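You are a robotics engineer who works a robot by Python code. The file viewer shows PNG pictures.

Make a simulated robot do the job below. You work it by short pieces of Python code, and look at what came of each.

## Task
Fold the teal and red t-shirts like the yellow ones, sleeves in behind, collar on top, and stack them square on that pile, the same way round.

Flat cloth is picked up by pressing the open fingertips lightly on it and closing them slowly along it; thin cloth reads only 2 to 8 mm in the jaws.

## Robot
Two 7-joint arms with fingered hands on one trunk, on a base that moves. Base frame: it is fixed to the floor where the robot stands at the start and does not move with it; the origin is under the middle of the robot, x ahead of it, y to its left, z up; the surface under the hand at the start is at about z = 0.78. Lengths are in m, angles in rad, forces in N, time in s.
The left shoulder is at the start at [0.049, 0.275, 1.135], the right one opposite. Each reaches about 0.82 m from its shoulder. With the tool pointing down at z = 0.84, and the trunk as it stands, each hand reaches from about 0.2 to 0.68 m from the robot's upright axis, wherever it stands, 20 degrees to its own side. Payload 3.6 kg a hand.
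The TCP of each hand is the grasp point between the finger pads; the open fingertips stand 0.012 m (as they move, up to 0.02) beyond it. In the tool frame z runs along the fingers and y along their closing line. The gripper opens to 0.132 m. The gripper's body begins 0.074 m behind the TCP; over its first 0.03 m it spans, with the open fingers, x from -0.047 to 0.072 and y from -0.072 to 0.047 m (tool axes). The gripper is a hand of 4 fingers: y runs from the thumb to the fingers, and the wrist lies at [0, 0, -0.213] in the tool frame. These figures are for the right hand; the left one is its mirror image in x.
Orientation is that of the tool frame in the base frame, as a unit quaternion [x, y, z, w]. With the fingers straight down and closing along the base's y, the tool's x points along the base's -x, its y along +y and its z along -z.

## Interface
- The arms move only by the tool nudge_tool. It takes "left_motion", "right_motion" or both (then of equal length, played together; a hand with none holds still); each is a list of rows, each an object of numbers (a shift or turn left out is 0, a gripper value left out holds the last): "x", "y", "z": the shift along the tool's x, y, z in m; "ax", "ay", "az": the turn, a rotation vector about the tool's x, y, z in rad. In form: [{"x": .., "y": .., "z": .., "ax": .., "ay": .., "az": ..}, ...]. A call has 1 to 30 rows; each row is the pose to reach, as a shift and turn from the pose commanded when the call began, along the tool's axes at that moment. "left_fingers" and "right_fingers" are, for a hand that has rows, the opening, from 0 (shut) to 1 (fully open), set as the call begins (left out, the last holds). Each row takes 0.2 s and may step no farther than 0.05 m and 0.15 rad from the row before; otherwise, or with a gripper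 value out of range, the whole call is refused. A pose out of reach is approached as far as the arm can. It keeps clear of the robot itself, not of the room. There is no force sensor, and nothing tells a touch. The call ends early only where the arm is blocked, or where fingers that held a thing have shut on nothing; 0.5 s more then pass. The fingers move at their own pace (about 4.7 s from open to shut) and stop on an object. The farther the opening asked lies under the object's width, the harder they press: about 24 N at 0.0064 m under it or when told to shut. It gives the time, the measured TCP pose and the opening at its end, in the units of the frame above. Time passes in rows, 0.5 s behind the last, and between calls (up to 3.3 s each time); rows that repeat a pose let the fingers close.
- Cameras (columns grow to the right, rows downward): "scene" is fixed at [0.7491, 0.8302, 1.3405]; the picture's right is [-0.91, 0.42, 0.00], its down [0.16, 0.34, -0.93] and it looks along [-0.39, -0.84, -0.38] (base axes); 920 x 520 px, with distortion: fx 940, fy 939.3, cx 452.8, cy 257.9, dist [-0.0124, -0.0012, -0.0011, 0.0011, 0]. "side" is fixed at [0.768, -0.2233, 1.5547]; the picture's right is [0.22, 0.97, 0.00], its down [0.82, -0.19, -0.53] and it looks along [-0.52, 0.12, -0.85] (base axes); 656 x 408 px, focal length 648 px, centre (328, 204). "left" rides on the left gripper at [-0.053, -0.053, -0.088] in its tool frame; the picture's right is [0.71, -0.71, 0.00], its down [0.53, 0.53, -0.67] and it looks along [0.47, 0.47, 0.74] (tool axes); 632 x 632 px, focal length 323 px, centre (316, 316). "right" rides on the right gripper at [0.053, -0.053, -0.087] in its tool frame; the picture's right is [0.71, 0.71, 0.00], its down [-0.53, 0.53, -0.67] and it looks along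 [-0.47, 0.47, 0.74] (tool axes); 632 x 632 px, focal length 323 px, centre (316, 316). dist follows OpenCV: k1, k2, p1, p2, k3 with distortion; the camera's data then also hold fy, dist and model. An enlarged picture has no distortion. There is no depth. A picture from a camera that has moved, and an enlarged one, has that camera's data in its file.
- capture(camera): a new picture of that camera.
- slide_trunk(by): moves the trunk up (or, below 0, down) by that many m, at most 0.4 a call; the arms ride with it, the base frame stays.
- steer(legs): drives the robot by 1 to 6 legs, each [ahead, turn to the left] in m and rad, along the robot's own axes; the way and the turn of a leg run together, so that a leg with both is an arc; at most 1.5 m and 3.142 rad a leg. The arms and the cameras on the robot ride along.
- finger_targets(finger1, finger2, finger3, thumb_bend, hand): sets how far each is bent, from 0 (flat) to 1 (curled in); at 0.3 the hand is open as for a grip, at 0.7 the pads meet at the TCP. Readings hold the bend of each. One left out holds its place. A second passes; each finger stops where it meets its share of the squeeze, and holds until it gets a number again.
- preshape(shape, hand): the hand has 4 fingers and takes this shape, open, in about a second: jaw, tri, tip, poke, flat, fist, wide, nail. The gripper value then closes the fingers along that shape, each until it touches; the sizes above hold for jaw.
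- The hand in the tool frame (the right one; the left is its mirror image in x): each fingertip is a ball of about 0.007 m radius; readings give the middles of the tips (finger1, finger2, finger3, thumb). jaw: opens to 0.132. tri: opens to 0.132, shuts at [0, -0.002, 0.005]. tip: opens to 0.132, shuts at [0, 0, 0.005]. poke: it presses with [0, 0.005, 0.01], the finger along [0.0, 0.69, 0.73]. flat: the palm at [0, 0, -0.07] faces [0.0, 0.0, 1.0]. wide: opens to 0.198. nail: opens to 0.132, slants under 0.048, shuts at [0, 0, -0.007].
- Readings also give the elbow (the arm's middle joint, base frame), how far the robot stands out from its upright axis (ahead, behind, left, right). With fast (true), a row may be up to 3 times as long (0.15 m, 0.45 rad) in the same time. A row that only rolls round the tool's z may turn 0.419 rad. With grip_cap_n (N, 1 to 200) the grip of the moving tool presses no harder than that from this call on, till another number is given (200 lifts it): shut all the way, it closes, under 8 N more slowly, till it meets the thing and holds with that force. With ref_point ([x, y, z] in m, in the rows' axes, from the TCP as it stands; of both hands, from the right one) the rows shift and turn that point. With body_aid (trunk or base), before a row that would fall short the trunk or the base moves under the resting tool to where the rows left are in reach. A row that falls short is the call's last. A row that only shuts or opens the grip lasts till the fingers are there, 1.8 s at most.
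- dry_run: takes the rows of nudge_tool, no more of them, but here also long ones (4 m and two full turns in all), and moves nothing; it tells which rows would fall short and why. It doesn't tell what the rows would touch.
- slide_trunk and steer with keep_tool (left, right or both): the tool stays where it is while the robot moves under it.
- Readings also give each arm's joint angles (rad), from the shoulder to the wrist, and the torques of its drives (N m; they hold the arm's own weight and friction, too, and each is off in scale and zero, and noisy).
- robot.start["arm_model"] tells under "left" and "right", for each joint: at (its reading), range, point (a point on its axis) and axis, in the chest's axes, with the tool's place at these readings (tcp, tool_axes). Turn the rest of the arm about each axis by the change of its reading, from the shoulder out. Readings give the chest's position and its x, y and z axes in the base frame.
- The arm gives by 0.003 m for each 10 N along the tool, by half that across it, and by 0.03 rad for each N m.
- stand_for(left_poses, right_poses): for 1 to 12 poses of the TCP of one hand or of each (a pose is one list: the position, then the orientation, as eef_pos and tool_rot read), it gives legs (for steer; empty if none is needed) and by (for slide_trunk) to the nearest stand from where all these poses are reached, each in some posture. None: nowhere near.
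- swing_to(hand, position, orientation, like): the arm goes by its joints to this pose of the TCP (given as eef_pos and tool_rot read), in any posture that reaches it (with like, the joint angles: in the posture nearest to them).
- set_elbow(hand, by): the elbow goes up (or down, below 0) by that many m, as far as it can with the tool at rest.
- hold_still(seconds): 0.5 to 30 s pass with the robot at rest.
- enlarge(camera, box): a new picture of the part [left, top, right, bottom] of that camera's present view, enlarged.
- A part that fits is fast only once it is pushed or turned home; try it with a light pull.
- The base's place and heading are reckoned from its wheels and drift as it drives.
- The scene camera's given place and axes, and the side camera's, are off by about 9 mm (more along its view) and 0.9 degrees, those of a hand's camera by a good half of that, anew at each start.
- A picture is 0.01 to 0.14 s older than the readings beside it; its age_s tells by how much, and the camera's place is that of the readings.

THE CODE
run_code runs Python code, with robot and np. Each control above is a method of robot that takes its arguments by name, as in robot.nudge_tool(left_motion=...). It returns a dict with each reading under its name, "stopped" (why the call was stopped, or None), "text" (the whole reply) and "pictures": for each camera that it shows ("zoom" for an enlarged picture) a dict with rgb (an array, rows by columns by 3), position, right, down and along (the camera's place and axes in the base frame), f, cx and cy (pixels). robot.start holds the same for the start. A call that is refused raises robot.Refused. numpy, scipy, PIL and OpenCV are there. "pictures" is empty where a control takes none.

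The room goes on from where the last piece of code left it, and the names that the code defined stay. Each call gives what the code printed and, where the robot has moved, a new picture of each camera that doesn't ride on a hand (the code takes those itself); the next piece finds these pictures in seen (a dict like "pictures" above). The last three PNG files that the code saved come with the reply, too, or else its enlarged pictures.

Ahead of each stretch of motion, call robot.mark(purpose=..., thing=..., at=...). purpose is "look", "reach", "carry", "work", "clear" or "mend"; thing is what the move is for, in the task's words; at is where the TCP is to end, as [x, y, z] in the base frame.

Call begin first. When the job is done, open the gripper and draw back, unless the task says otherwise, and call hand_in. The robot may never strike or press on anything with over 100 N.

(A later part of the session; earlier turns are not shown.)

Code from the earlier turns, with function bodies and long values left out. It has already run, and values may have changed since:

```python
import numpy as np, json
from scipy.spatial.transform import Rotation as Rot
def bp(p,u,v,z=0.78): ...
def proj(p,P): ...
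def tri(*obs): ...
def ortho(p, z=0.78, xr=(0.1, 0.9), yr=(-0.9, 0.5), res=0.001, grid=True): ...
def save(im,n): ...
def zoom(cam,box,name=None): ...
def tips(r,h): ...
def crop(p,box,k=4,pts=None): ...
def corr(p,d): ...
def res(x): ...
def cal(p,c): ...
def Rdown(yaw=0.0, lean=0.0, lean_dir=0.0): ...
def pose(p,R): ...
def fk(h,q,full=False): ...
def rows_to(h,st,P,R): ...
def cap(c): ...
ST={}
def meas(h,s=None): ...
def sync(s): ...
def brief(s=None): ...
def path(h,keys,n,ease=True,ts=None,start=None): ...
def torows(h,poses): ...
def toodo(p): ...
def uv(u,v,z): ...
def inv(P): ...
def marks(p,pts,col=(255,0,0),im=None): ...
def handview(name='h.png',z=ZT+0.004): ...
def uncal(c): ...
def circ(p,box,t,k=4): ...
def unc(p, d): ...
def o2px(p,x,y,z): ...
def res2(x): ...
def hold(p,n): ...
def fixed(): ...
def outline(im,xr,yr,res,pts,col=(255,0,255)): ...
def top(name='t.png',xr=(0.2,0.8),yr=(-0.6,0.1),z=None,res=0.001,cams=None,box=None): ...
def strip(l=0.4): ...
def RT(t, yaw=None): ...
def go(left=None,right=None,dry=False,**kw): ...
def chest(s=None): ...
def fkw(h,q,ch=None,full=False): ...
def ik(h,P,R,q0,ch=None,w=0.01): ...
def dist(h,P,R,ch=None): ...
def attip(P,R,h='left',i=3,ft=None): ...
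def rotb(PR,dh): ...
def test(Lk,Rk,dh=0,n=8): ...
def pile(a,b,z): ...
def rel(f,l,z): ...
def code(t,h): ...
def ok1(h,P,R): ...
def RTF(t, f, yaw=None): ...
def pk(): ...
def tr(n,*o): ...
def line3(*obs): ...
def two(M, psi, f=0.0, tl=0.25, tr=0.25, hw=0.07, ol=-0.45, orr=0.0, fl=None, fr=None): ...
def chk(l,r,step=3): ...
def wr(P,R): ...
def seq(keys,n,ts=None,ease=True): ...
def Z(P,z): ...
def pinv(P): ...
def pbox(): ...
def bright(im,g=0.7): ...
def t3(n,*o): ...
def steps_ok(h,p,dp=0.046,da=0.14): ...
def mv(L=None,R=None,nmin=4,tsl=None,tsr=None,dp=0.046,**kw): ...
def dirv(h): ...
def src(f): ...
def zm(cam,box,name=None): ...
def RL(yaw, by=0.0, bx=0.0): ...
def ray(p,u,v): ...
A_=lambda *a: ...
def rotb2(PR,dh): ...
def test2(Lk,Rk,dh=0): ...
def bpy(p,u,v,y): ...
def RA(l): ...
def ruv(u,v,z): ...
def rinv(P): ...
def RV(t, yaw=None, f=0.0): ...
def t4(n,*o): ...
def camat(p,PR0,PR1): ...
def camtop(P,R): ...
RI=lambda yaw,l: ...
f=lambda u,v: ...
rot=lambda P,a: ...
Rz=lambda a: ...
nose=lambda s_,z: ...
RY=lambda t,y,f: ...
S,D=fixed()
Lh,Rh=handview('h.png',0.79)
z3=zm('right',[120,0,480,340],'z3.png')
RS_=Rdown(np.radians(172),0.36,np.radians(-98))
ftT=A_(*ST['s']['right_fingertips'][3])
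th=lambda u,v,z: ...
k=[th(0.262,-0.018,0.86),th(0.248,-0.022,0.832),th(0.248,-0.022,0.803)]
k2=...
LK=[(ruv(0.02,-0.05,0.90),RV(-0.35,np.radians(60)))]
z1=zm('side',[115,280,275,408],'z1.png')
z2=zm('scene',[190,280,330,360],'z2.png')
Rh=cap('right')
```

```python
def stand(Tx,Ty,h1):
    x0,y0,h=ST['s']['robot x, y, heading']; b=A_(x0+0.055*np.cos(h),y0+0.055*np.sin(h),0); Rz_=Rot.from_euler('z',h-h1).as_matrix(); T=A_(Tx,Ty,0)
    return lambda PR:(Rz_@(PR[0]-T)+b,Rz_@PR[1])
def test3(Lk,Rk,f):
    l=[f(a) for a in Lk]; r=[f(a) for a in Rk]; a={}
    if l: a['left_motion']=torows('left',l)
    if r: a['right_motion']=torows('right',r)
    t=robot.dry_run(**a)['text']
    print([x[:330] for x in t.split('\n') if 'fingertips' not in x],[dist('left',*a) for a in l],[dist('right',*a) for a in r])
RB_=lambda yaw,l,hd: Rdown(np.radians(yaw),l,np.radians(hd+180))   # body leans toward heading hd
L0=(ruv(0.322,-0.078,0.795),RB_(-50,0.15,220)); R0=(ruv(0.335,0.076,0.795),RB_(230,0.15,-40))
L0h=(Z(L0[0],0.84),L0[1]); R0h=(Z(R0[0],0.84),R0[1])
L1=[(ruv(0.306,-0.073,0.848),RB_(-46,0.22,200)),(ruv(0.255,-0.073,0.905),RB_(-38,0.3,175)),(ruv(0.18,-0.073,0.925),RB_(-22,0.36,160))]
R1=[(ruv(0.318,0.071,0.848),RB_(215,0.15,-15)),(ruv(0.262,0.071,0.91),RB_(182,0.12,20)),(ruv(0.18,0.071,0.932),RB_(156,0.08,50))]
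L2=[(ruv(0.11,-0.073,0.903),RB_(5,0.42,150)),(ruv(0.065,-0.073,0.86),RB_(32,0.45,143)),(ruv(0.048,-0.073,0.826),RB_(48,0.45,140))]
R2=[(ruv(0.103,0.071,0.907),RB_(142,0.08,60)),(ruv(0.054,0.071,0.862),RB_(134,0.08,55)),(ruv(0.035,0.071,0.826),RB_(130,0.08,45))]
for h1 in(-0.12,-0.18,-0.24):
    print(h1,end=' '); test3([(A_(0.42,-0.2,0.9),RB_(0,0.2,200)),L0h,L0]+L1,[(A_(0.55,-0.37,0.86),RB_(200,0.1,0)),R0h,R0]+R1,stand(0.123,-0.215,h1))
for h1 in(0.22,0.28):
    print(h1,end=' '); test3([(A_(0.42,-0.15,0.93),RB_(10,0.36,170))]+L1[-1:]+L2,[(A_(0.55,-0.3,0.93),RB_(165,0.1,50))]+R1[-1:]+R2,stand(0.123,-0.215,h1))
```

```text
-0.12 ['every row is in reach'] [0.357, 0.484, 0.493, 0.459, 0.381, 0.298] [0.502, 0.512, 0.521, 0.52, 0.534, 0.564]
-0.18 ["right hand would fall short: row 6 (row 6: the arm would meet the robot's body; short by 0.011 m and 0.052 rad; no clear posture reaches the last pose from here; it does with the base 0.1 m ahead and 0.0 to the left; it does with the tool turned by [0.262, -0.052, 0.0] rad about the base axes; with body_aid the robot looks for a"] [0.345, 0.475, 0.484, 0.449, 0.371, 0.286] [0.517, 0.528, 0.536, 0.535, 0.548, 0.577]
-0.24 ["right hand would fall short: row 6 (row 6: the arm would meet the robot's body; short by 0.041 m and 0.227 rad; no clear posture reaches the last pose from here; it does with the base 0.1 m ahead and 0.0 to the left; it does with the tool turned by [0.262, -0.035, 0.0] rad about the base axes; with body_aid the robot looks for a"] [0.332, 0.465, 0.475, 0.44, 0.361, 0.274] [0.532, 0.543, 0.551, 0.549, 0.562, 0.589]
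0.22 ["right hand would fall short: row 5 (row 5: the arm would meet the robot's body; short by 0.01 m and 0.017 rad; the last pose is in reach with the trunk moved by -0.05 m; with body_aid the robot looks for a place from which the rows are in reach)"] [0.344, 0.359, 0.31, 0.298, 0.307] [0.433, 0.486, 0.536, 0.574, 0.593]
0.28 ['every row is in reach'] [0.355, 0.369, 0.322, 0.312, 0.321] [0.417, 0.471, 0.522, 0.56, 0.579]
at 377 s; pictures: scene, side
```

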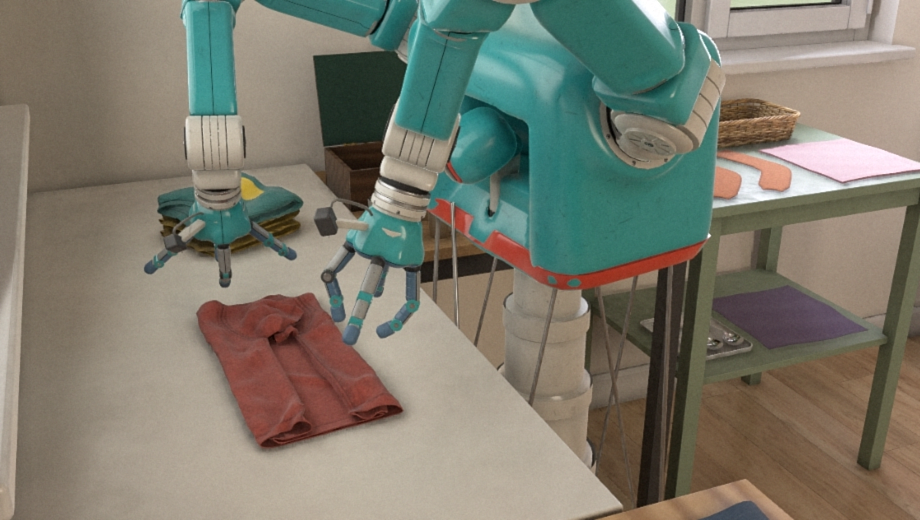

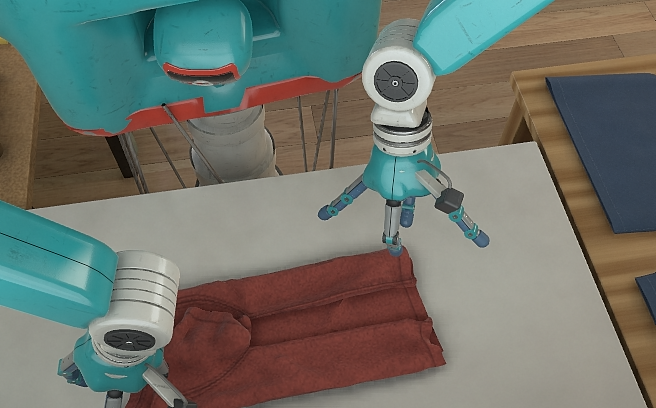

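```python
robot.mark(purpose='reach',thing='shoulders of the red t-shirt',at=[float(v) for v in L0[0]])
s=robot.steer(legs=[[-0.017,-0.175]],keep_tool='right'); sync(s); brief()
LK=[(A_(0.41,-0.22,0.895),RB_(5,0.22,200)),(Z(L0[0],0.84),L0[1])]
RK=[(A_(0.545,-0.375,0.856),RB_(200,0.12,30)),(Z(R0[0],0.84),R0[1])]
test2(LK+[L0]+L1,RK+[R0]+R1)
s=mv(L=LK,R=RK,nmin=14,tsl=[0.5,1],tsr=[0.5,1],lf=0.28,rf=0.28)
Lh,Rh=handview('h.png',0.789)
z2=zm('scene',[160,220,380,370],'z2.png')
```

```text
t 380.1 stopped None base [0.0692, -0.2065, -0.116] chest [0.0816, -0.208, 1.1051]
left [ 0.4397 -0.1008  0.8998] err [0. 0. 0.] [0. 0. 0.] w 0.0348 bend [0.09, 0.59, 0.08, 0.59] 
   q [2.229, 0.794, -2.161, 2.426, -1.93, 0.822, 1.538] tq [11.08, 1.44, 3.57, -1.32, -0.14, 0.18, 0.05] elbow [0.3999, 0.1041, 1.3169] 
   tips [[0.4942, -0.0299, 0.9202], [0.4233, -0.0856, 0.886], [0.3799, -0.1715, 0.8913], [0.4588, -0.1158, 0.9024]]
right [ 0.5148 -0.3871  0.8436] err [0. 0. 0.] [0. 0. 0.] w 0.0367 bend [0.04, 0.59, 0.05, 0.59] 
   q [1.932, 0.428, -2.054, 1.511, -1.208, 1.234, -0.304] tq [11.29, 3.91, 3.8, -2.81, 0.02, 0.32, -0.04] elbow [0.39, -0.5039, 1.2151] 
   tips [[0.6109, -0.3972, 0.8522], [0.5113, -0.4127, 0.8485], [0.4204, -0.3711, 0.8531], [0.5175, -0.367, 0.8299]]
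dh 0 ['every row is in reach'] [0.367, 0.486, 0.495, 0.461, 0.383, 0.299] [0.497, 0.509, 0.518, 0.517, 0.531, 0.561]
t 385.7 stopped None base [0.0692, -0.2065, -0.116] chest [0.0818, -0.208, 1.1047]
left [ 0.4029 -0.3413  0.8406] err [0.1 0.3 0.6] [-0.001  0.002  0.001] w 0.0355 bend [0.09, 0.59, 0.08, 0.59] 
   q [1.847, 0.047, -1.639, 1.47, -1.468, 1.297, -0.571] tq [13.07, 4.9, 5.52, -1.06, -0.06, 0.11, 0.12] elbow [0.4221, -0.0961, 1.159] 
   tips [[0.4613, -0.4119, 0.846], [0.4225, -0.3239, 0.8379], [0.3426, -0.2709, 0.8481], [0.3846, -0.3566, 0.8322]]
right [ 0.5559 -0.3548  0.8402] err [-0.8  0.6  0.2] [ 0.002 -0.003 -0.001] w 0.0375 bend [0.04, 0.59, 0.05, 0.58] 
   q [1.682, 0.579, -1.745, 1.34, -1.154, 1.173, -1.6] tq [11.96, 4.1, 4.94, -1.18, 0.08, -0.11, -0.04] elbow [0.39, -0.569, 1.157] 
   tips [[0.6192, -0.282, 0.8501], [0.5751, -0.3708, 0.8318], [0.4957, -0.4294, 0.8491], [0.5363, -0.3383, 0.839]]
at 386 s; pictures: scene, side, h.png, z2.png
```

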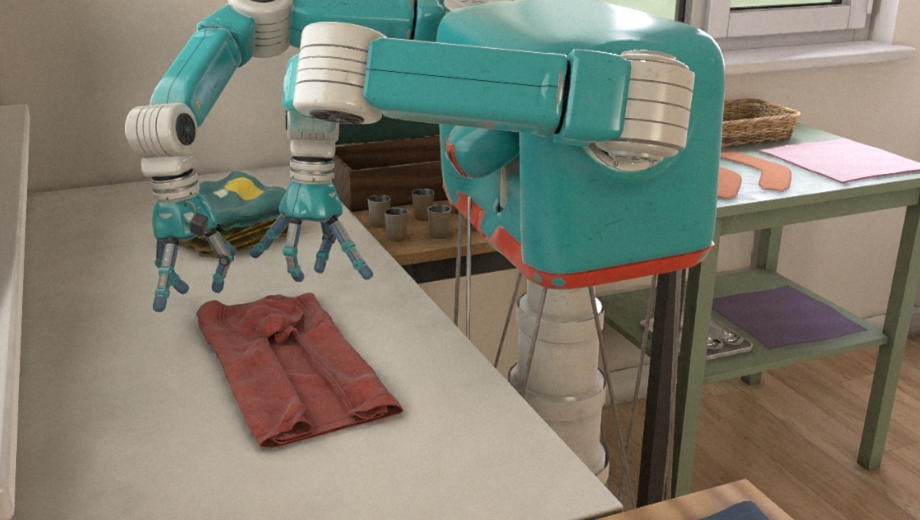

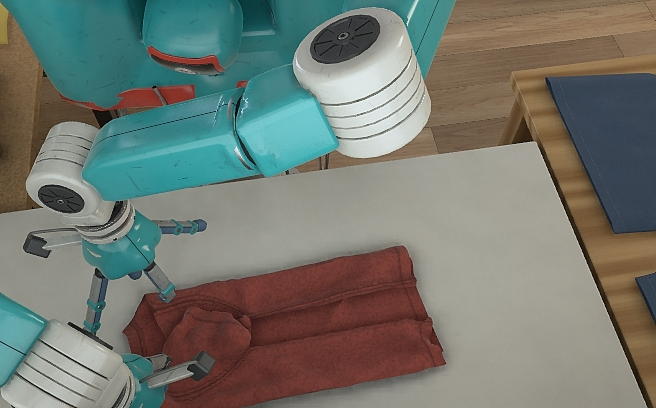

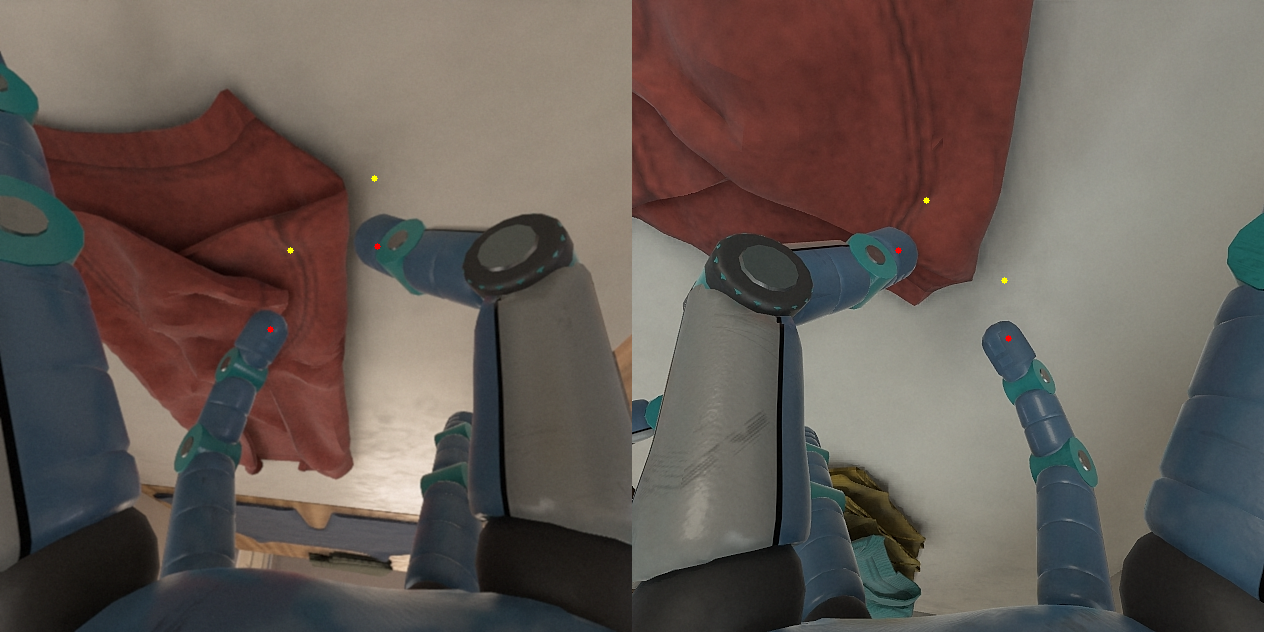

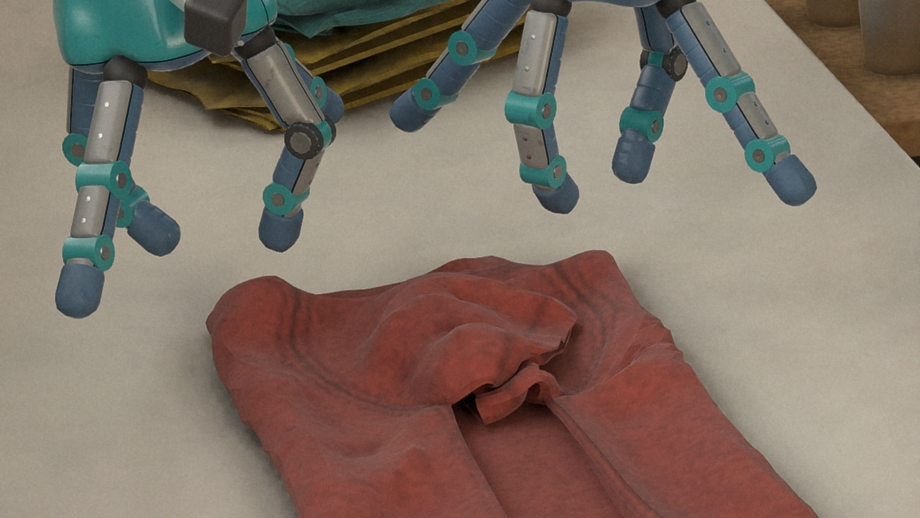

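```python
L0=(ruv(0.320,-0.0775,0.7955),RB_(-50,0.11,220)); R0=(ruv(0.334,0.0755,0.7955),RB_(230,0.11,-40))
s=mv(L=[L0],R=[R0],nmin=6)
dl=ruv(0.320-0.004,-0.0775+0.005,0.7955); dr=ruv(0.334-0.004,0.0755-0.005,0.7955)
s=go(path('left',[(dl,L0[1])],9),path('right',[(dr,R0[1])],9),lf=0.0,rf=0.0)
Lh,Rh=handview('h.png',0.789)
z2=zm('scene',[160,250,380,370],'z2.png')
```

```text
t 387.4 stopped None base [0.0692, -0.2065, -0.116] chest [0.0811, -0.208, 1.1049]
left [ 0.4024 -0.3404  0.7979] err [-0.9 -0.8  2.4] [-0.002 -0.001  0.002] w 0.0365 bend [0.09, 0.59, 0.08, 0.59] 
   q [1.761, 0.023, -1.695, 1.438, -1.52, 1.22, -0.579] tq [10.91, 4.24, 3.98, -0.92, -0.29, 0.07, 0.06] elbow [0.425, -0.094, 1.1301] 
   tips [[0.461, -0.4108, 0.8036], [0.4219, -0.3231, 0.7942], [0.3423, -0.2698, 0.8052], [0.3853, -0.3559, 0.7904]]
right [ 0.5559 -0.3546  0.7984] err [-0.4 -0.2  2.9] [ 0.    -0.005 -0.005] w 0.039 bend [0.04, 0.6, 0.05, 0.58] 
   q [1.63, 0.534, -1.787, 1.325, -1.234, 1.098, -1.564] tq [10.45, 2.59, 3.52, 0.05, 0.16, -0.49, -0.05] elbow [0.394, -0.5608, 1.1348] 
   tips [[0.6191, -0.2817, 0.8083], [0.5731, -0.3702, 0.7916], [0.4952, -0.4288, 0.8074], [0.5364, -0.3381, 0.7961]]
t 391.4 stopped None base [0.0692, -0.2065, -0.116] chest [0.0813, -0.208, 1.1048]
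left [ 0.4075 -0.3356  0.7962] err [-0.8  0.   0.7] [ 0.    -0.004  0.004] w 0.0045 bend [0.17, 0.67, 0.27, 0.7] 
   q [1.758, 0.035, -1.702, 1.443, -1.525, 1.218, -0.585] tq [12.37, 4.19, 4.36, -0.91, -0.07, 0.16, 0.09] elbow [0.427, -0.091, 1.1302] 
   tips [[0.4623, -0.4005, 0.7964], [0.4188, -0.3272, 0.7936], [0.3593, -0.277, 0.7921], [0.4081, -0.3354, 0.7914]]
right [ 0.5517 -0.35    0.7982] err [0.4 0.4 2.7] [ 0.003 -0.006 -0.005] w 0.0043 bend [0.28, 0.72, 0.27, 0.65] 
   q [1.634, 0.534, -1.787, 1.344, -1.237, 1.091, -1.543] tq [10.31, 2.26, 3.49, 0.2, 0.21, -0.17, -0.02] elbow [0.394, -0.5609, 1.1358] 
   tips [[0.6003, -0.2926, 0.7948], [0.5509, -0.3493, 0.7924], [0.5022, -0.4083, 0.7934], [0.5404, -0.3405, 0.7958]]
at 391 s; pictures: scene, side, h.png, z2.png
```

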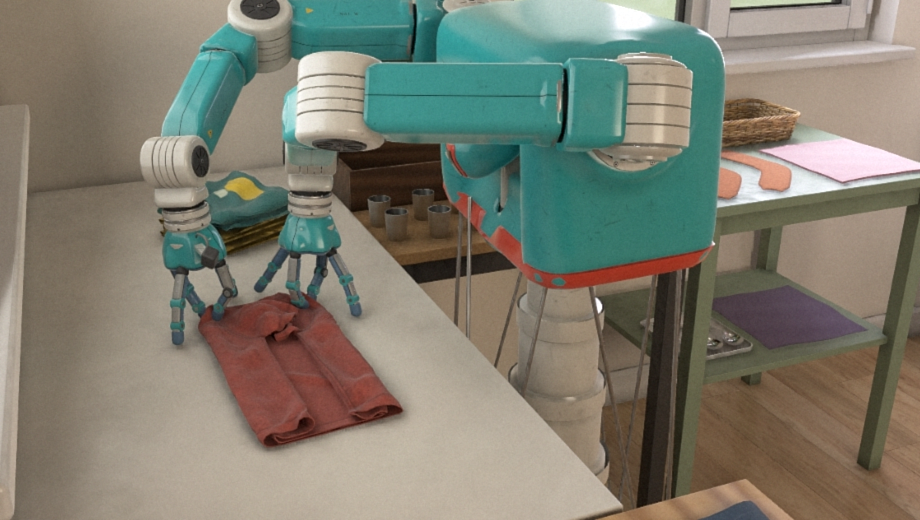

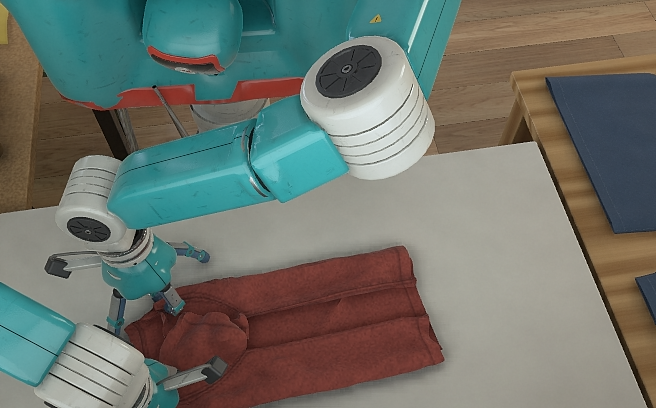

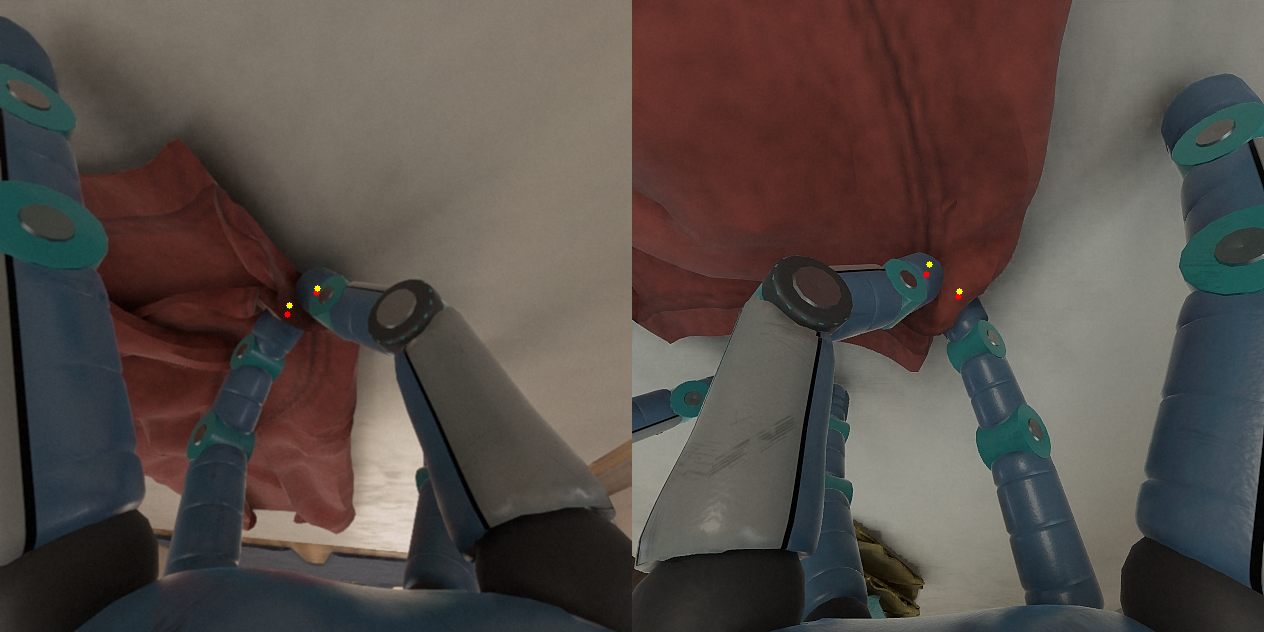

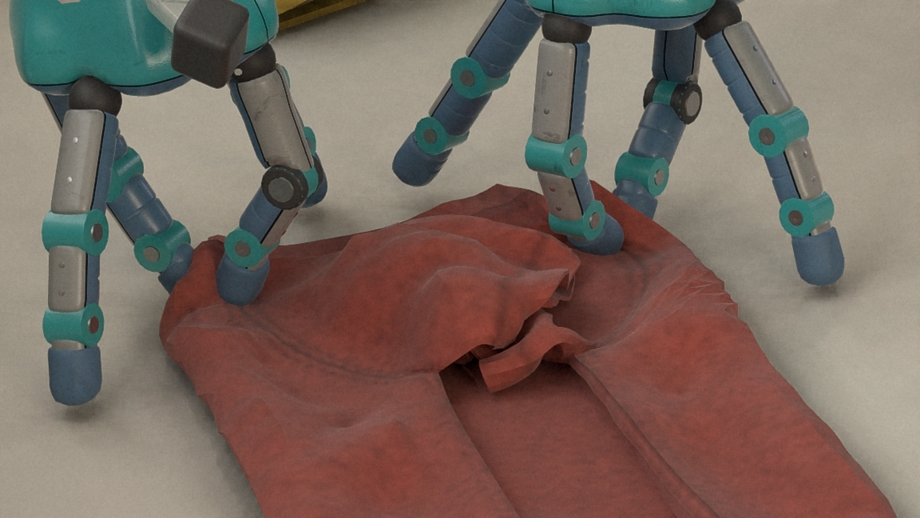

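```python
FT={h:np.array(ST['s'][h+'_fingertips']) for h in('left','right')}
mid={h:(FT[h][1]+FT[h][3])/2 for h in FT}; print(mid)
at=lambda h,P,R:(np.array(P)-R@mid[h],R)
def gap(a,b):
    def pts(h,PR):
        o=[]
        for t in FT[h]:
            base=A_(*(t[:2]/max(np.linalg.norm(t[:2]),1e-6)*0.03),-0.075)
            if np.linalg.norm(t[:2])<0.03: continue
            o+= [PR[0]+PR[1]@(base+(t-base)*k) for k in np.linspace(0,1,8)]
        cam=A_(-0.053 if h=='left' else 0.053,-0.053,-0.095); o.append(PR[0]+PR[1]@cam)
        return np.array(o)
    p,q=pts('left',a),pts('right',b); return round(float(np.linalg.norm(p[:,None]-q[None],axis=2).min()),3)
L1=[at('left',ruv(0.302,-0.068,0.843),RB_(-48,0.2,205)),at('left',ruv(0.252,-0.068,0.895),RB_(-42,0.3,180)),at('left',ruv(0.185,-0.068,0.912),RB_(-24,0.36,162))]
R1=[at('right',ruv(0.315,0.066,0.845),RB_(214,0.15,-15)),at('right',ruv(0.260,0.066,0.903),RB_(180,0.13,15)),at('right',ruv(0.185,0.066,0.922),RB_(154,0.08,45))]
ts=[0.3,0.66,1]
l=path('left',L1,17,ts=ts); r=path('right',R1,17,ts=ts)
print([gap(a,b) for a,b in zip(l,r)]); chk(l,r,2); print(steps_ok('left',l,0.046),steps_ok('right',r,0.046))
```

```text
{'left': array([-0.00055,  0.00685,  0.0045 ]), 'right': array([-5.00e-05, -7.40e-03,  4.95e-03])}
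[0.038, 0.036, 0.034, 0.031, 0.028, 0.025, 0.023, 0.025, 0.032, 0.039, 0.045, 0.049, 0.052, 0.054, 0.056, 0.058, 0.059]
['every row is in reach'] 9
[0.489, 0.481, 0.47, 0.45, 0.417, 0.383, 0.352, 0.327, 0.31]
[0.509, 0.51, 0.514, 0.515, 0.519, 0.528, 0.534, 0.541, 0.548]
True True
at 391 s; pictures: scene, side
```

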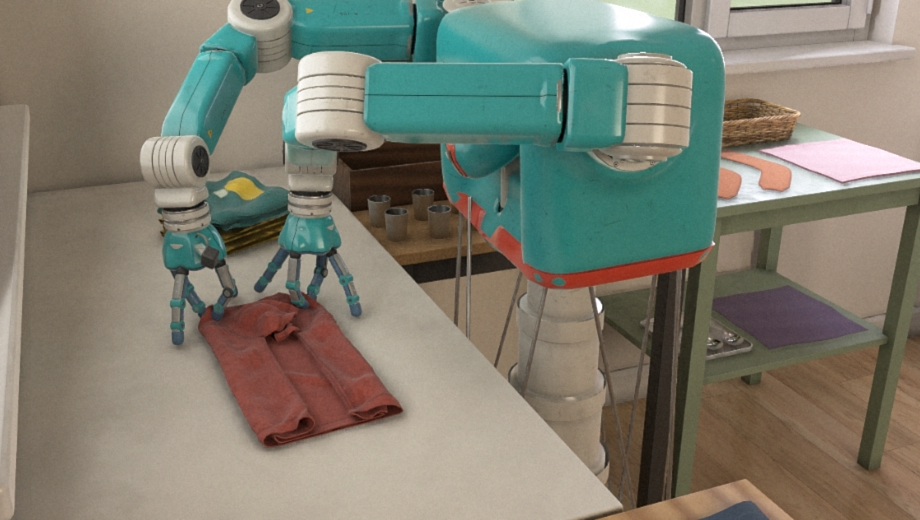

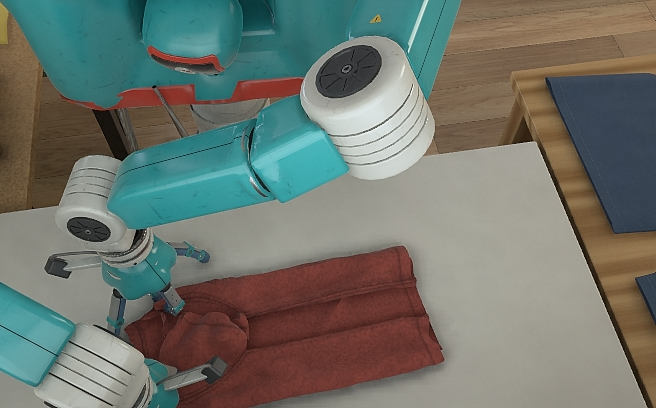

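```python
L1=[at('left',ruv(0.302,-0.068,0.843),RB_(-58,0.16,210)),at('left',ruv(0.252,-0.068,0.895),RB_(-50,0.28,185)),at('left',ruv(0.185,-0.068,0.912),RB_(-24,0.36,162))]
R1=[at('right',ruv(0.315,0.066,0.845),RB_(213,0.24,-12)),at('right',ruv(0.260,0.066,0.903),RB_(180,0.17,10)),at('right',ruv(0.185,0.066,0.922),RB_(154,0.08,45))]
l=path('left',L1,17,ts=ts); r=path('right',R1,17,ts=ts)
g=[gap(a,b) for a,b in zip(l,r)]; print(g,steps_ok('left',l,0.046),steps_ok('right',r,0.046))
assert min(g)>0.03
robot.mark(purpose='work',thing='red t-shirt (fold the collar end over on to the hem)',at=[float(v) for v in ruv(0.045,0.0,0.823)])
s=mv(L=L1,R=R1,nmin=17,tsl=ts,tsr=ts)
Lh,Rh=handview('h.png',0.789)
z2=zm('scene',[140,220,440,470],'z2.png')
```

```text
[0.039, 0.039, 0.038, 0.038, 0.039, 0.04, 0.038, 0.038, 0.041, 0.047, 0.052, 0.055, 0.056, 0.058, 0.058, 0.058, 0.059] True True
t 395.3 stopped None base [0.0692, -0.2065, -0.116] chest [0.0818, -0.2081, 1.1054]
left [ 0.4087 -0.2102  0.9156] err [-0.1  0.  -0.2] [ 0.001  0.008 -0.001] w 0.0045 bend [0.17, 0.67, 0.27, 0.7] 
   q [1.937, 0.585, -1.639, 2.258, -1.805, 1.223, 0.26] tq [12.31, 2.89, 5.21, -1.18, -0.15, 0.23, 0.06] elbow [0.446, 0.0521, 1.2391] 
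   tips [[0.4814, -0.2433, 0.9447], [0.4163, -0.1985, 0.9124], [0.3453, -0.1806, 0.8858], [0.4104, -0.2108, 0.9112]]
right [ 0.5439 -0.2118  0.9273] err [-0.7 -0.1 -0.2] [0.002 0.001 0.002] w 0.0037 bend [0.28, 0.71, 0.27, 0.65] 
   q [2.021, 0.178, -1.848, 1.063, -0.906, 1.311, -0.143] tq [10.64, 5.66, 3.82, -3.66, -0.04, -0.03, -0.09] elbow [0.381, -0.4169, 1.2212] 
   tips [[0.6111, -0.2453, 0.9214], [0.5431, -0.2128, 0.9209], [0.4747, -0.1789, 0.9252], [0.5481, -0.2022, 0.9239]]
at 398 s; pictures: scene, side, h.png, z2.png
```

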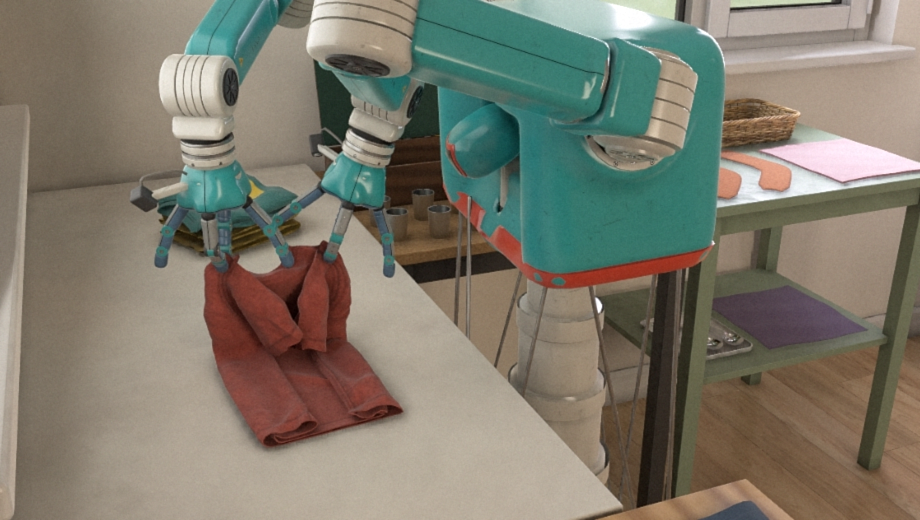

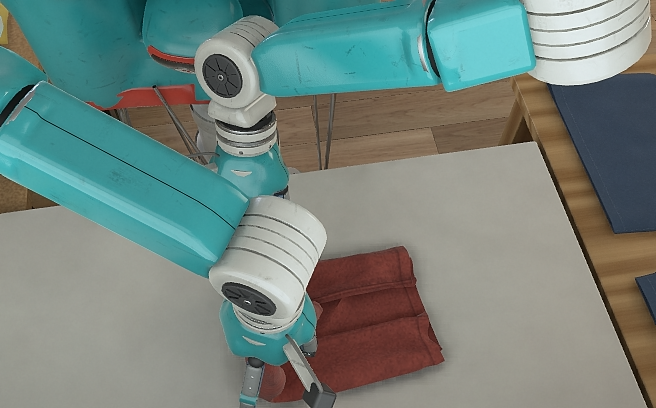

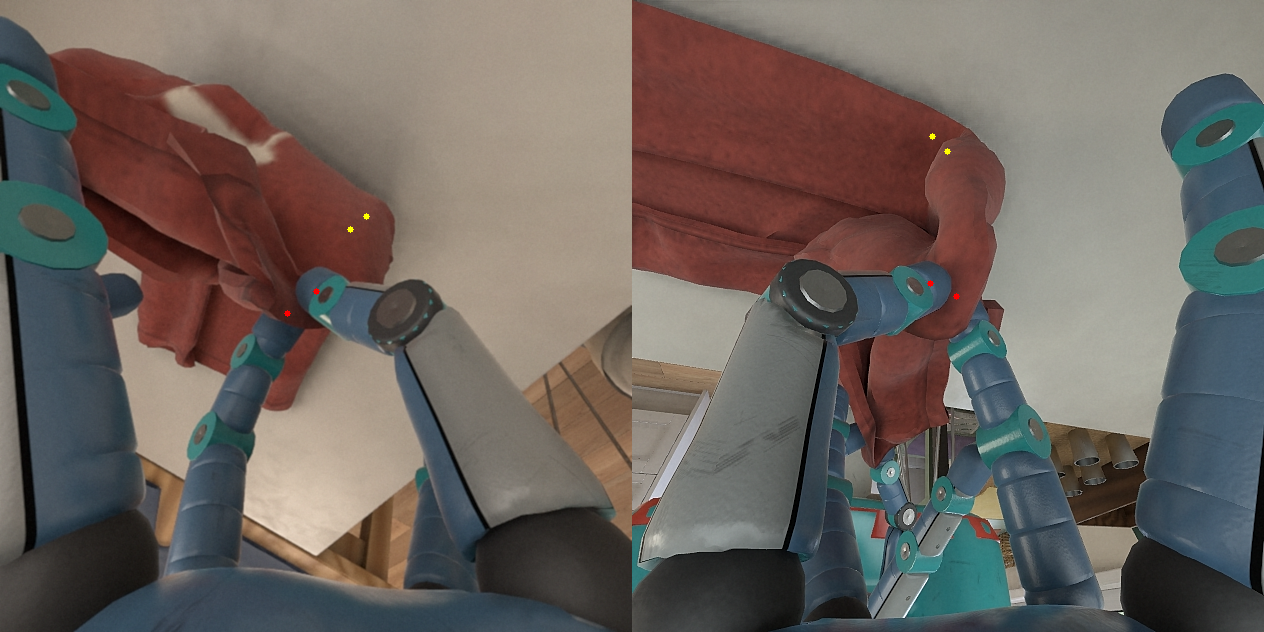

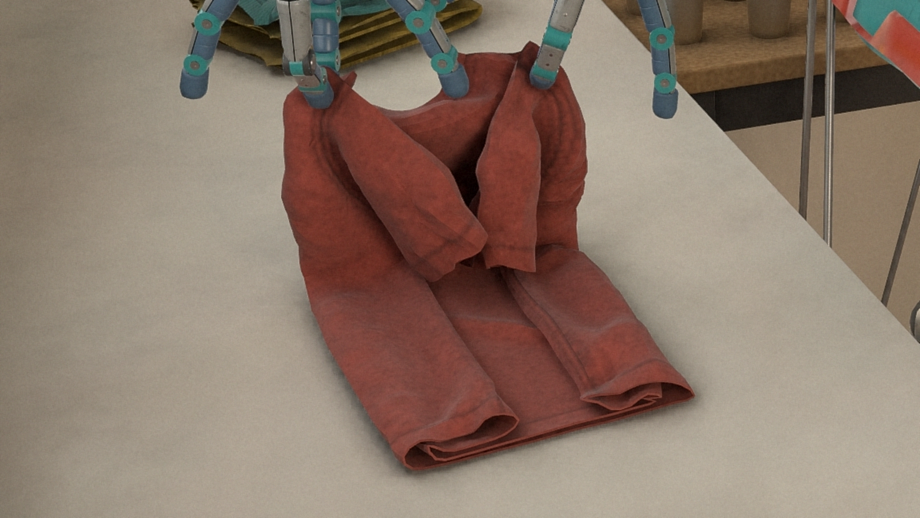

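```python
s=robot.steer(legs=[[0.0,0.395]],keep_tool='both'); sync(s); brief()
L2=[at('left',ruv(0.122,-0.069,0.897),RB_(4,0.42,152)),at('left',ruv(0.075,-0.069,0.86),RB_(30,0.46,143)),at('left',ruv(0.056,-0.069,0.828),RB_(47,0.48,138))]
R2=[at('right',ruv(0.114,0.067,0.903),RB_(141,0.09,55)),at('right',ruv(0.063,0.067,0.863),RB_(133,0.1,50)),at('right',ruv(0.042,0.067,0.828),RB_(129,0.1,42))]
ts=[0.38,0.74,1]
l=path('left',L2,14,ts=ts); r=path('right',R2,14,ts=ts)
print([gap(a,b) for a,b in zip(l,r)]); chk(l,r,2)
for h,(P,R) in(('left',l[-1]),('right',r[-1])):
    print(h,[np.round(np.r_[rinv(P+R@t),(P+R@t)[2]],3) for t in FT[h]])
```

```text
t 403.9 stopped None base [0.0739, -0.2284, 0.28] chest [0.0838, -0.2266, 1.105]
left [ 0.4054 -0.2118  0.9159] err [0. 0. 0.] [0. 0. 0.] w 0.0045 bend [0.17, 0.67, 0.27, 0.7] 
   q [1.951, 0.337, -1.564, 2.0, -1.766, 1.143, -0.117] tq [12.48, 3.78, 6.05, -1.5, -0.19, 0.14, 0.07] elbow [0.343, 0.08, 1.223] 
   tips [[0.4781, -0.2446, 0.9453], [0.413, -0.2, 0.9128], [0.342, -0.1825, 0.8859], [0.4072, -0.2124, 0.9115]]
right [ 0.5401 -0.2136  0.928 ] err [0. 0. 0.] [0. 0. 0.] w 0.0037 bend [0.28, 0.71, 0.27, 0.65] 
   q [2.084, 0.667, -2.021, 1.644, -0.941, 1.094, 0.208] tq [10.78, 3.25, 3.96, -3.58, 0.04, 0.04, -0.04] elbow [0.472, -0.4449, 1.277] 
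   tips [[0.6072, -0.2472, 0.9221], [0.5393, -0.2146, 0.9216], [0.471, -0.1806, 0.9259], [0.5444, -0.204, 0.9246]]
[0.057, 0.054, 0.052, 0.048, 0.043, 0.037, 0.032, 0.026, 0.023, 0.022, 0.021, 0.022, 0.023, 0.024]
['every row is in reach'] 8
[0.369, 0.353, 0.335, 0.322, 0.316, 0.316, 0.32, 0.321]
[0.457, 0.475, 0.497, 0.52, 0.541, 0.555, 0.564, 0.566]
left [array([-0.003, -0.009,  0.836]), array([ 0.052, -0.073,  0.825]), array([ 0.116, -0.117,  0.831]), array([ 0.06 , -0.065,  0.831])]
right [array([0.105, 0.109, 0.83 ]), array([0.046, 0.062, 0.828]), array([-0.012,  0.013,  0.829]), array([0.038, 0.072, 0.828])]
at 405 s; pictures: scene, side
```

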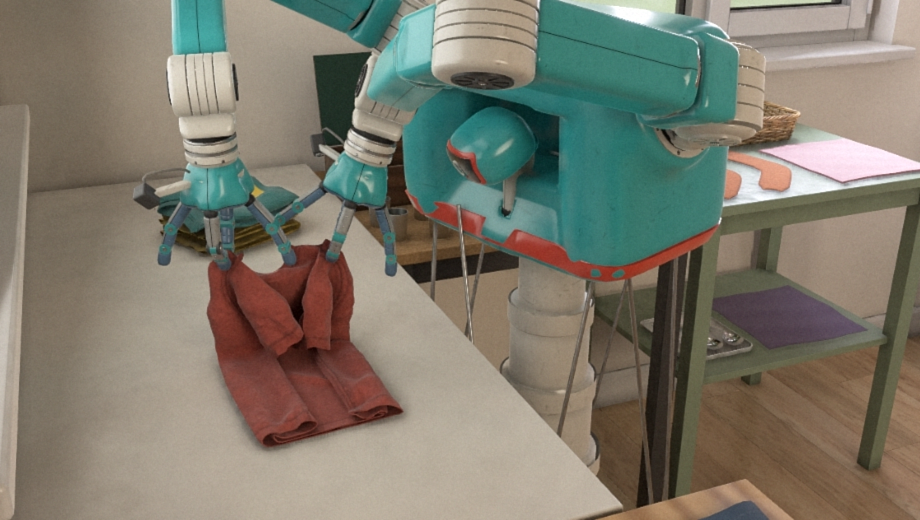

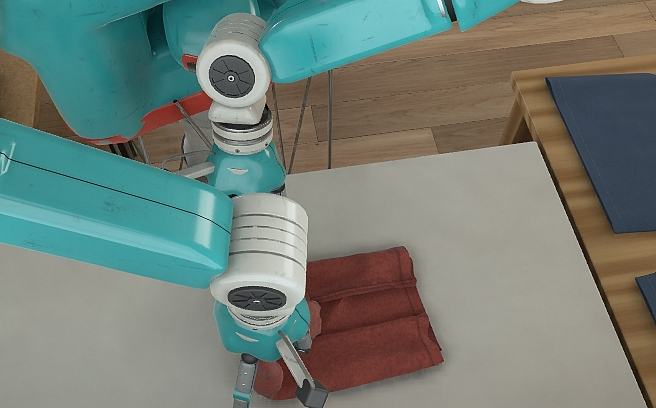

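```python
L2=[at('left',ruv(0.122,-0.069,0.897),RB_(2,0.42,155)),at('left',ruv(0.075,-0.069,0.86),RB_(34,0.46,148)),at('left',ruv(0.056,-0.069,0.828),RB_(57,0.48,146))]
R2=[at('right',ruv(0.114,0.067,0.903),RB_(134,0.09,50)),at('right',ruv(0.063,0.067,0.863),RB_(121,0.11,38)),at('right',ruv(0.042,0.067,0.828),RB_(118,0.12,30))]
l=path('left',L2,16,ts=ts); r=path('right',R2,16,ts=ts)
g=[gap(a,b) for a,b in zip(l,r)]; print(g); chk(l,r,3)
assert min(g)>0.03
s=mv(L=L2,R=R2,nmin=16,tsl=ts,tsr=ts)
S,D=fixed()
top('t.png',(0.3,0.7),(-0.35,0.1),z=0.80,cams=(S,D),res=0.0008)
Lh,Rh=handview('h.png',0.80)
z2=zm('scene',[190,310,440,470],'z2.png')
```

```text
[0.058, 0.057, 0.056, 0.055, 0.053, 0.05, 0.046, 0.04, 0.037, 0.034, 0.035, 0.035, 0.038, 0.04, 0.042, 0.045]
['every row is in reach'] 6
[0.369, 0.349, 0.326, 0.315, 0.313, 0.316]
[0.456, 0.48, 0.51, 0.541, 0.56, 0.57]
t 409.4 stopped None base [0.0739, -0.2284, 0.279] chest [0.084, -0.2265, 1.1051]
left [ 0.417  -0.078   0.8349] err [ 0.7  0.2 -0.3] [-0.003 -0.001  0.004] w 0.0043 bend [0.17, 0.67, 0.27, 0.7] 
   q [1.4, 0.785, -1.536, 2.248, -2.25, 1.07, 1.08] tq [12.14, 2.78, 5.84, 0.58, -0.32, -0.1, 0.12] elbow [0.2839, 0.2532, 1.097] 
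   tips [[0.4632, -0.0067, 0.8341], [0.4091, -0.0729, 0.8255], [0.3769, -0.1425, 0.8318], [0.419, -0.0791, 0.8306]]
right [ 0.543  -0.0661  0.8335] err [-0.3 -0.6 -0.3] [-0.001  0.     0.001] w 0.0035 bend [0.28, 0.71, 0.27, 0.66] 
   q [1.861, 0.082, -2.037, 0.869, -0.778, 1.204, 0.681] tq [11.8, 5.44, 2.92, -3.52, 0.01, -0.1, -0.01] elbow [0.4471, -0.294, 1.158] 
   tips [[0.5776, -0.1329, 0.8301], [0.5416, -0.0668, 0.8271], [0.5062, 0.001, 0.8289], [0.552, -0.061, 0.8296]]
at 409 s; pictures: scene, side, t.png, h.png, z2.png
```

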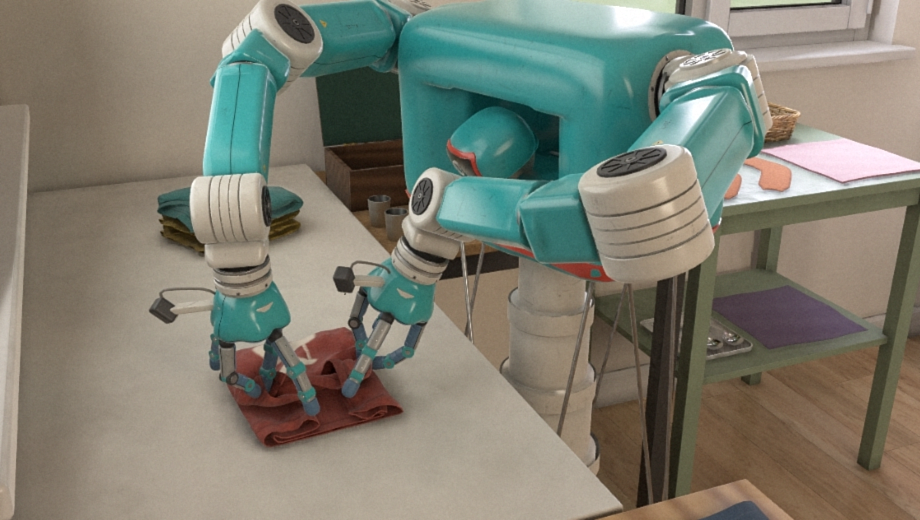

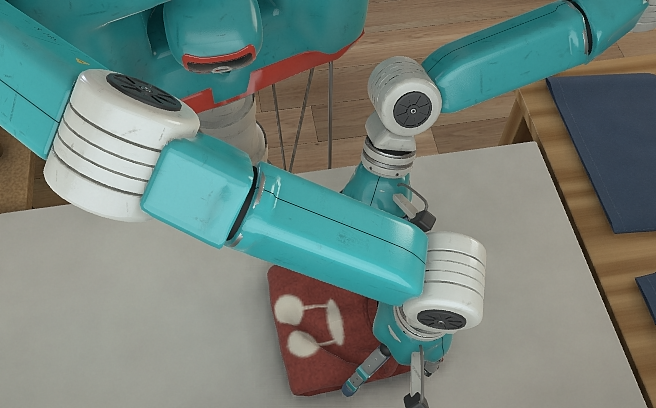

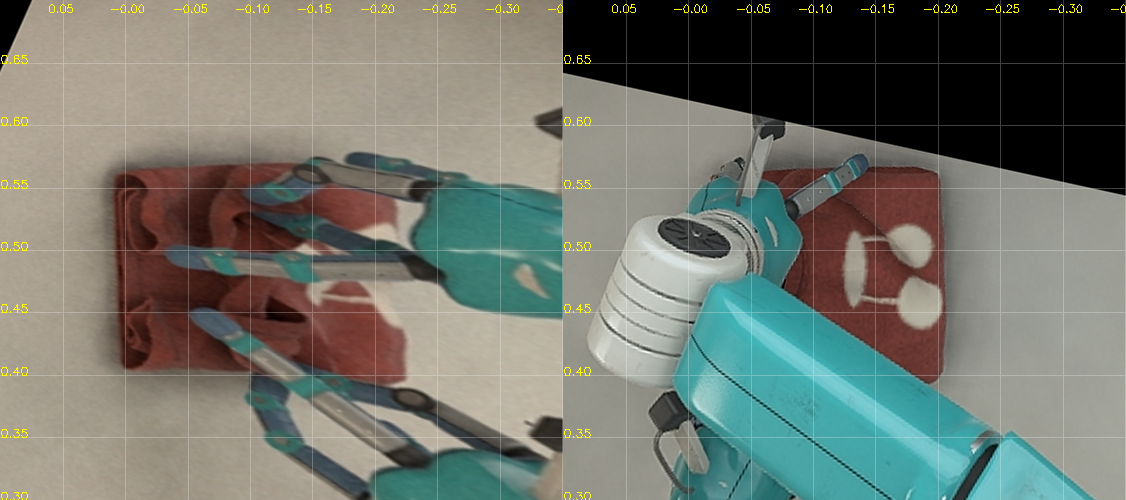

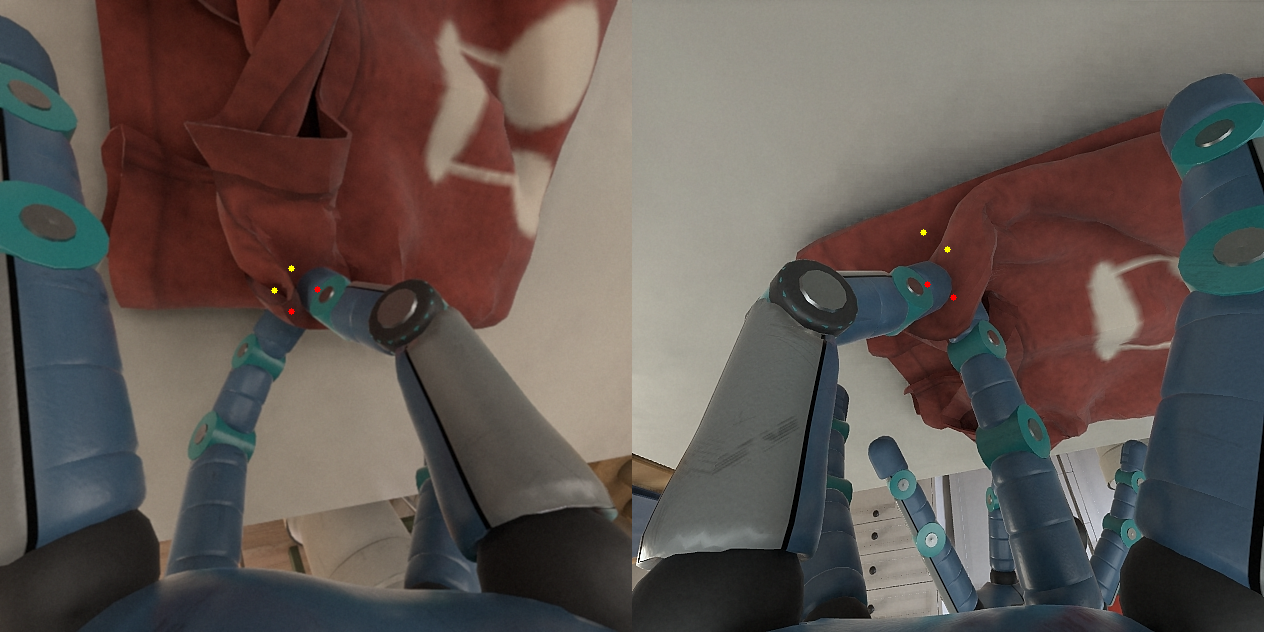

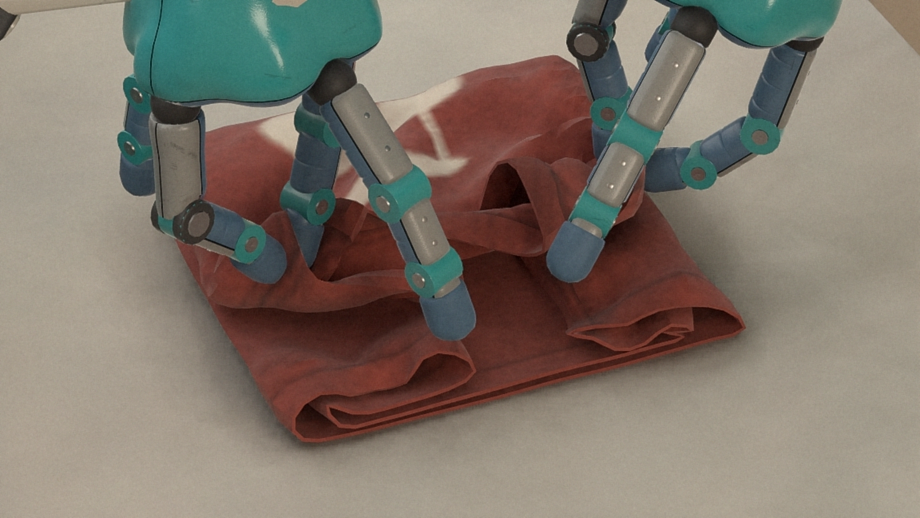

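```python
Le=at('left',ruv(0.041,-0.072,0.819),RB_(57,0.42,146)); Re=at('right',ruv(0.028,0.069,0.818),RB_(118,0.05,30))
print(dist('right',*Re),wr(*Re))
s=mv(L=[Le],R=[Re],nmin=5)
tl=lambda P,R:(np.array(P)-R@A_(0,-0.0255,0.005),R); tr=lambda P,R:(np.array(P)-R@A_(0,0.0255,0.005),R)
La=tl(ruv(0.044,-0.068,0.822),RB_(57,0.2,146)); Ra=tr(ruv(0.031,0.064,0.817),RB_(118,0.12,210))
Lb=tl(ruv(0.033,-0.084,0.818),RB_(58,0.08,146)); Rb=tr(ruv(0.022,0.081,0.815),RB_(117,0.22,210))
Lc=tl(ruv(0.033,-0.088,0.85),RB_(66,0.12,165)); Rc=tr(ruv(0.026,0.078,0.848),RB_(110,0.2,210))
l=path('left',[La],7,ease=False); l+=path('left',[Lb,Lc],7,start=La)
r=path('right',[Ra],7,ease=False); r+=path('right',[Rb,Rc],7,start=Ra)
chk(l,r)
robot.mark(purpose='clear',thing='red t-shirt (folded)',at=[float(v) for v in Rc[0]])
s=go(l,r,lf=0.28,rf=0.28)
S,D=fixed()
top('t.png',(0.3,0.7),(-0.35,0.1),z=0.805,cams=(S,D),res=0.0008)
Lh,Rh=handview('h.png',0.80)
z2=zm('scene',[190,310,440,470],'z2.png')
```

```text
0.569 (np.float64(0.512), np.float64(0.043), np.float64(1.036))
t 411.4 stopped None base [0.0739, -0.2284, 0.279] chest [0.0839, -0.2266, 1.105]
left [ 0.4139 -0.0631  0.8263] err [0.2 0.4 0.4] [-0.002 -0.001 -0.001] w 0.0043 bend [0.17, 0.67, 0.27, 0.7] 
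   q [1.408, 0.806, -1.553, 2.225, -2.173, 1.063, 1.016] tq [12.55, 2.74, 5.55, 0.76, -0.23, -0.03, 0.08] elbow [0.281, 0.2569, 1.101] 
   tips [[0.4604, 0.008, 0.8256], [0.4056, -0.0576, 0.8174], [0.3733, -0.1273, 0.823], [0.4156, -0.064, 0.8219]]
right [ 0.5465 -0.0515  0.8234] err [1.4 0.3 0.1] [ 0.002  0.003 -0.   ] w 0.0035 bend [0.28, 0.71, 0.27, 0.66] 
   q [1.841, 0.059, -2.014, 0.86, -0.853, 1.147, 0.724] tq [10.94, 4.52, 3.02, -4.06, 0.06, 0.01, -0.07] elbow [0.4452, -0.289, 1.1502] 
   tips [[0.5813, -0.1182, 0.8195], [0.5454, -0.0519, 0.817], [0.51, 0.0158, 0.8192], [0.5557, -0.0468, 0.8201]]
['every row is in reach'] 6
[0.323, 0.329, 0.335, 0.34, 0.321, 0.319]
[0.568, 0.563, 0.559, 0.557, 0.552, 0.55]
t 414.6 stopped None base [0.0739, -0.2284, 0.28] chest [0.0838, -0.2263, 1.1043]
left [ 0.3707 -0.0418  0.8515] err [ 0.1  0.3 -0.4] [0.003 0.    0.003] w 0.036 bend [0.06, 0.59, 0.05, 0.59] 
   q [1.567, 0.773, -1.55, 2.232, -1.787, 1.271, 1.117] tq [13.11, 2.75, 6.01, 0.51, -0.03, 0.13, 0.07] elbow [0.2959, 0.238, 1.1441] 
   tips [[0.4078, 0.0468, 0.862], [0.3485, -0.0318, 0.8425], [0.3315, -0.1291, 0.8589], [0.3931, -0.0522, 0.8493]]
right [ 0.584  -0.0381  0.8584] err [1.  0.3 0.5] [0.001 0.004 0.003] w 0.0372 bend [0.05, 0.59, 0.06, 0.59] 
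   q [1.946, 0.147, -2.037, 1.037, -1.009, 0.93, 1.011] tq [11.55, 5.38, 3.1, -3.88, -0.03, -0.1, -0.11] elbow [0.4489, -0.304, 1.1899] 
   tips [[0.6155, -0.1294, 0.8633], [0.5629, -0.0452, 0.8489], [0.5486, 0.0512, 0.8723], [0.609, -0.0278, 0.8575]]
at 415 s; pictures: scene, side, t.png, h.png, z2.png
```

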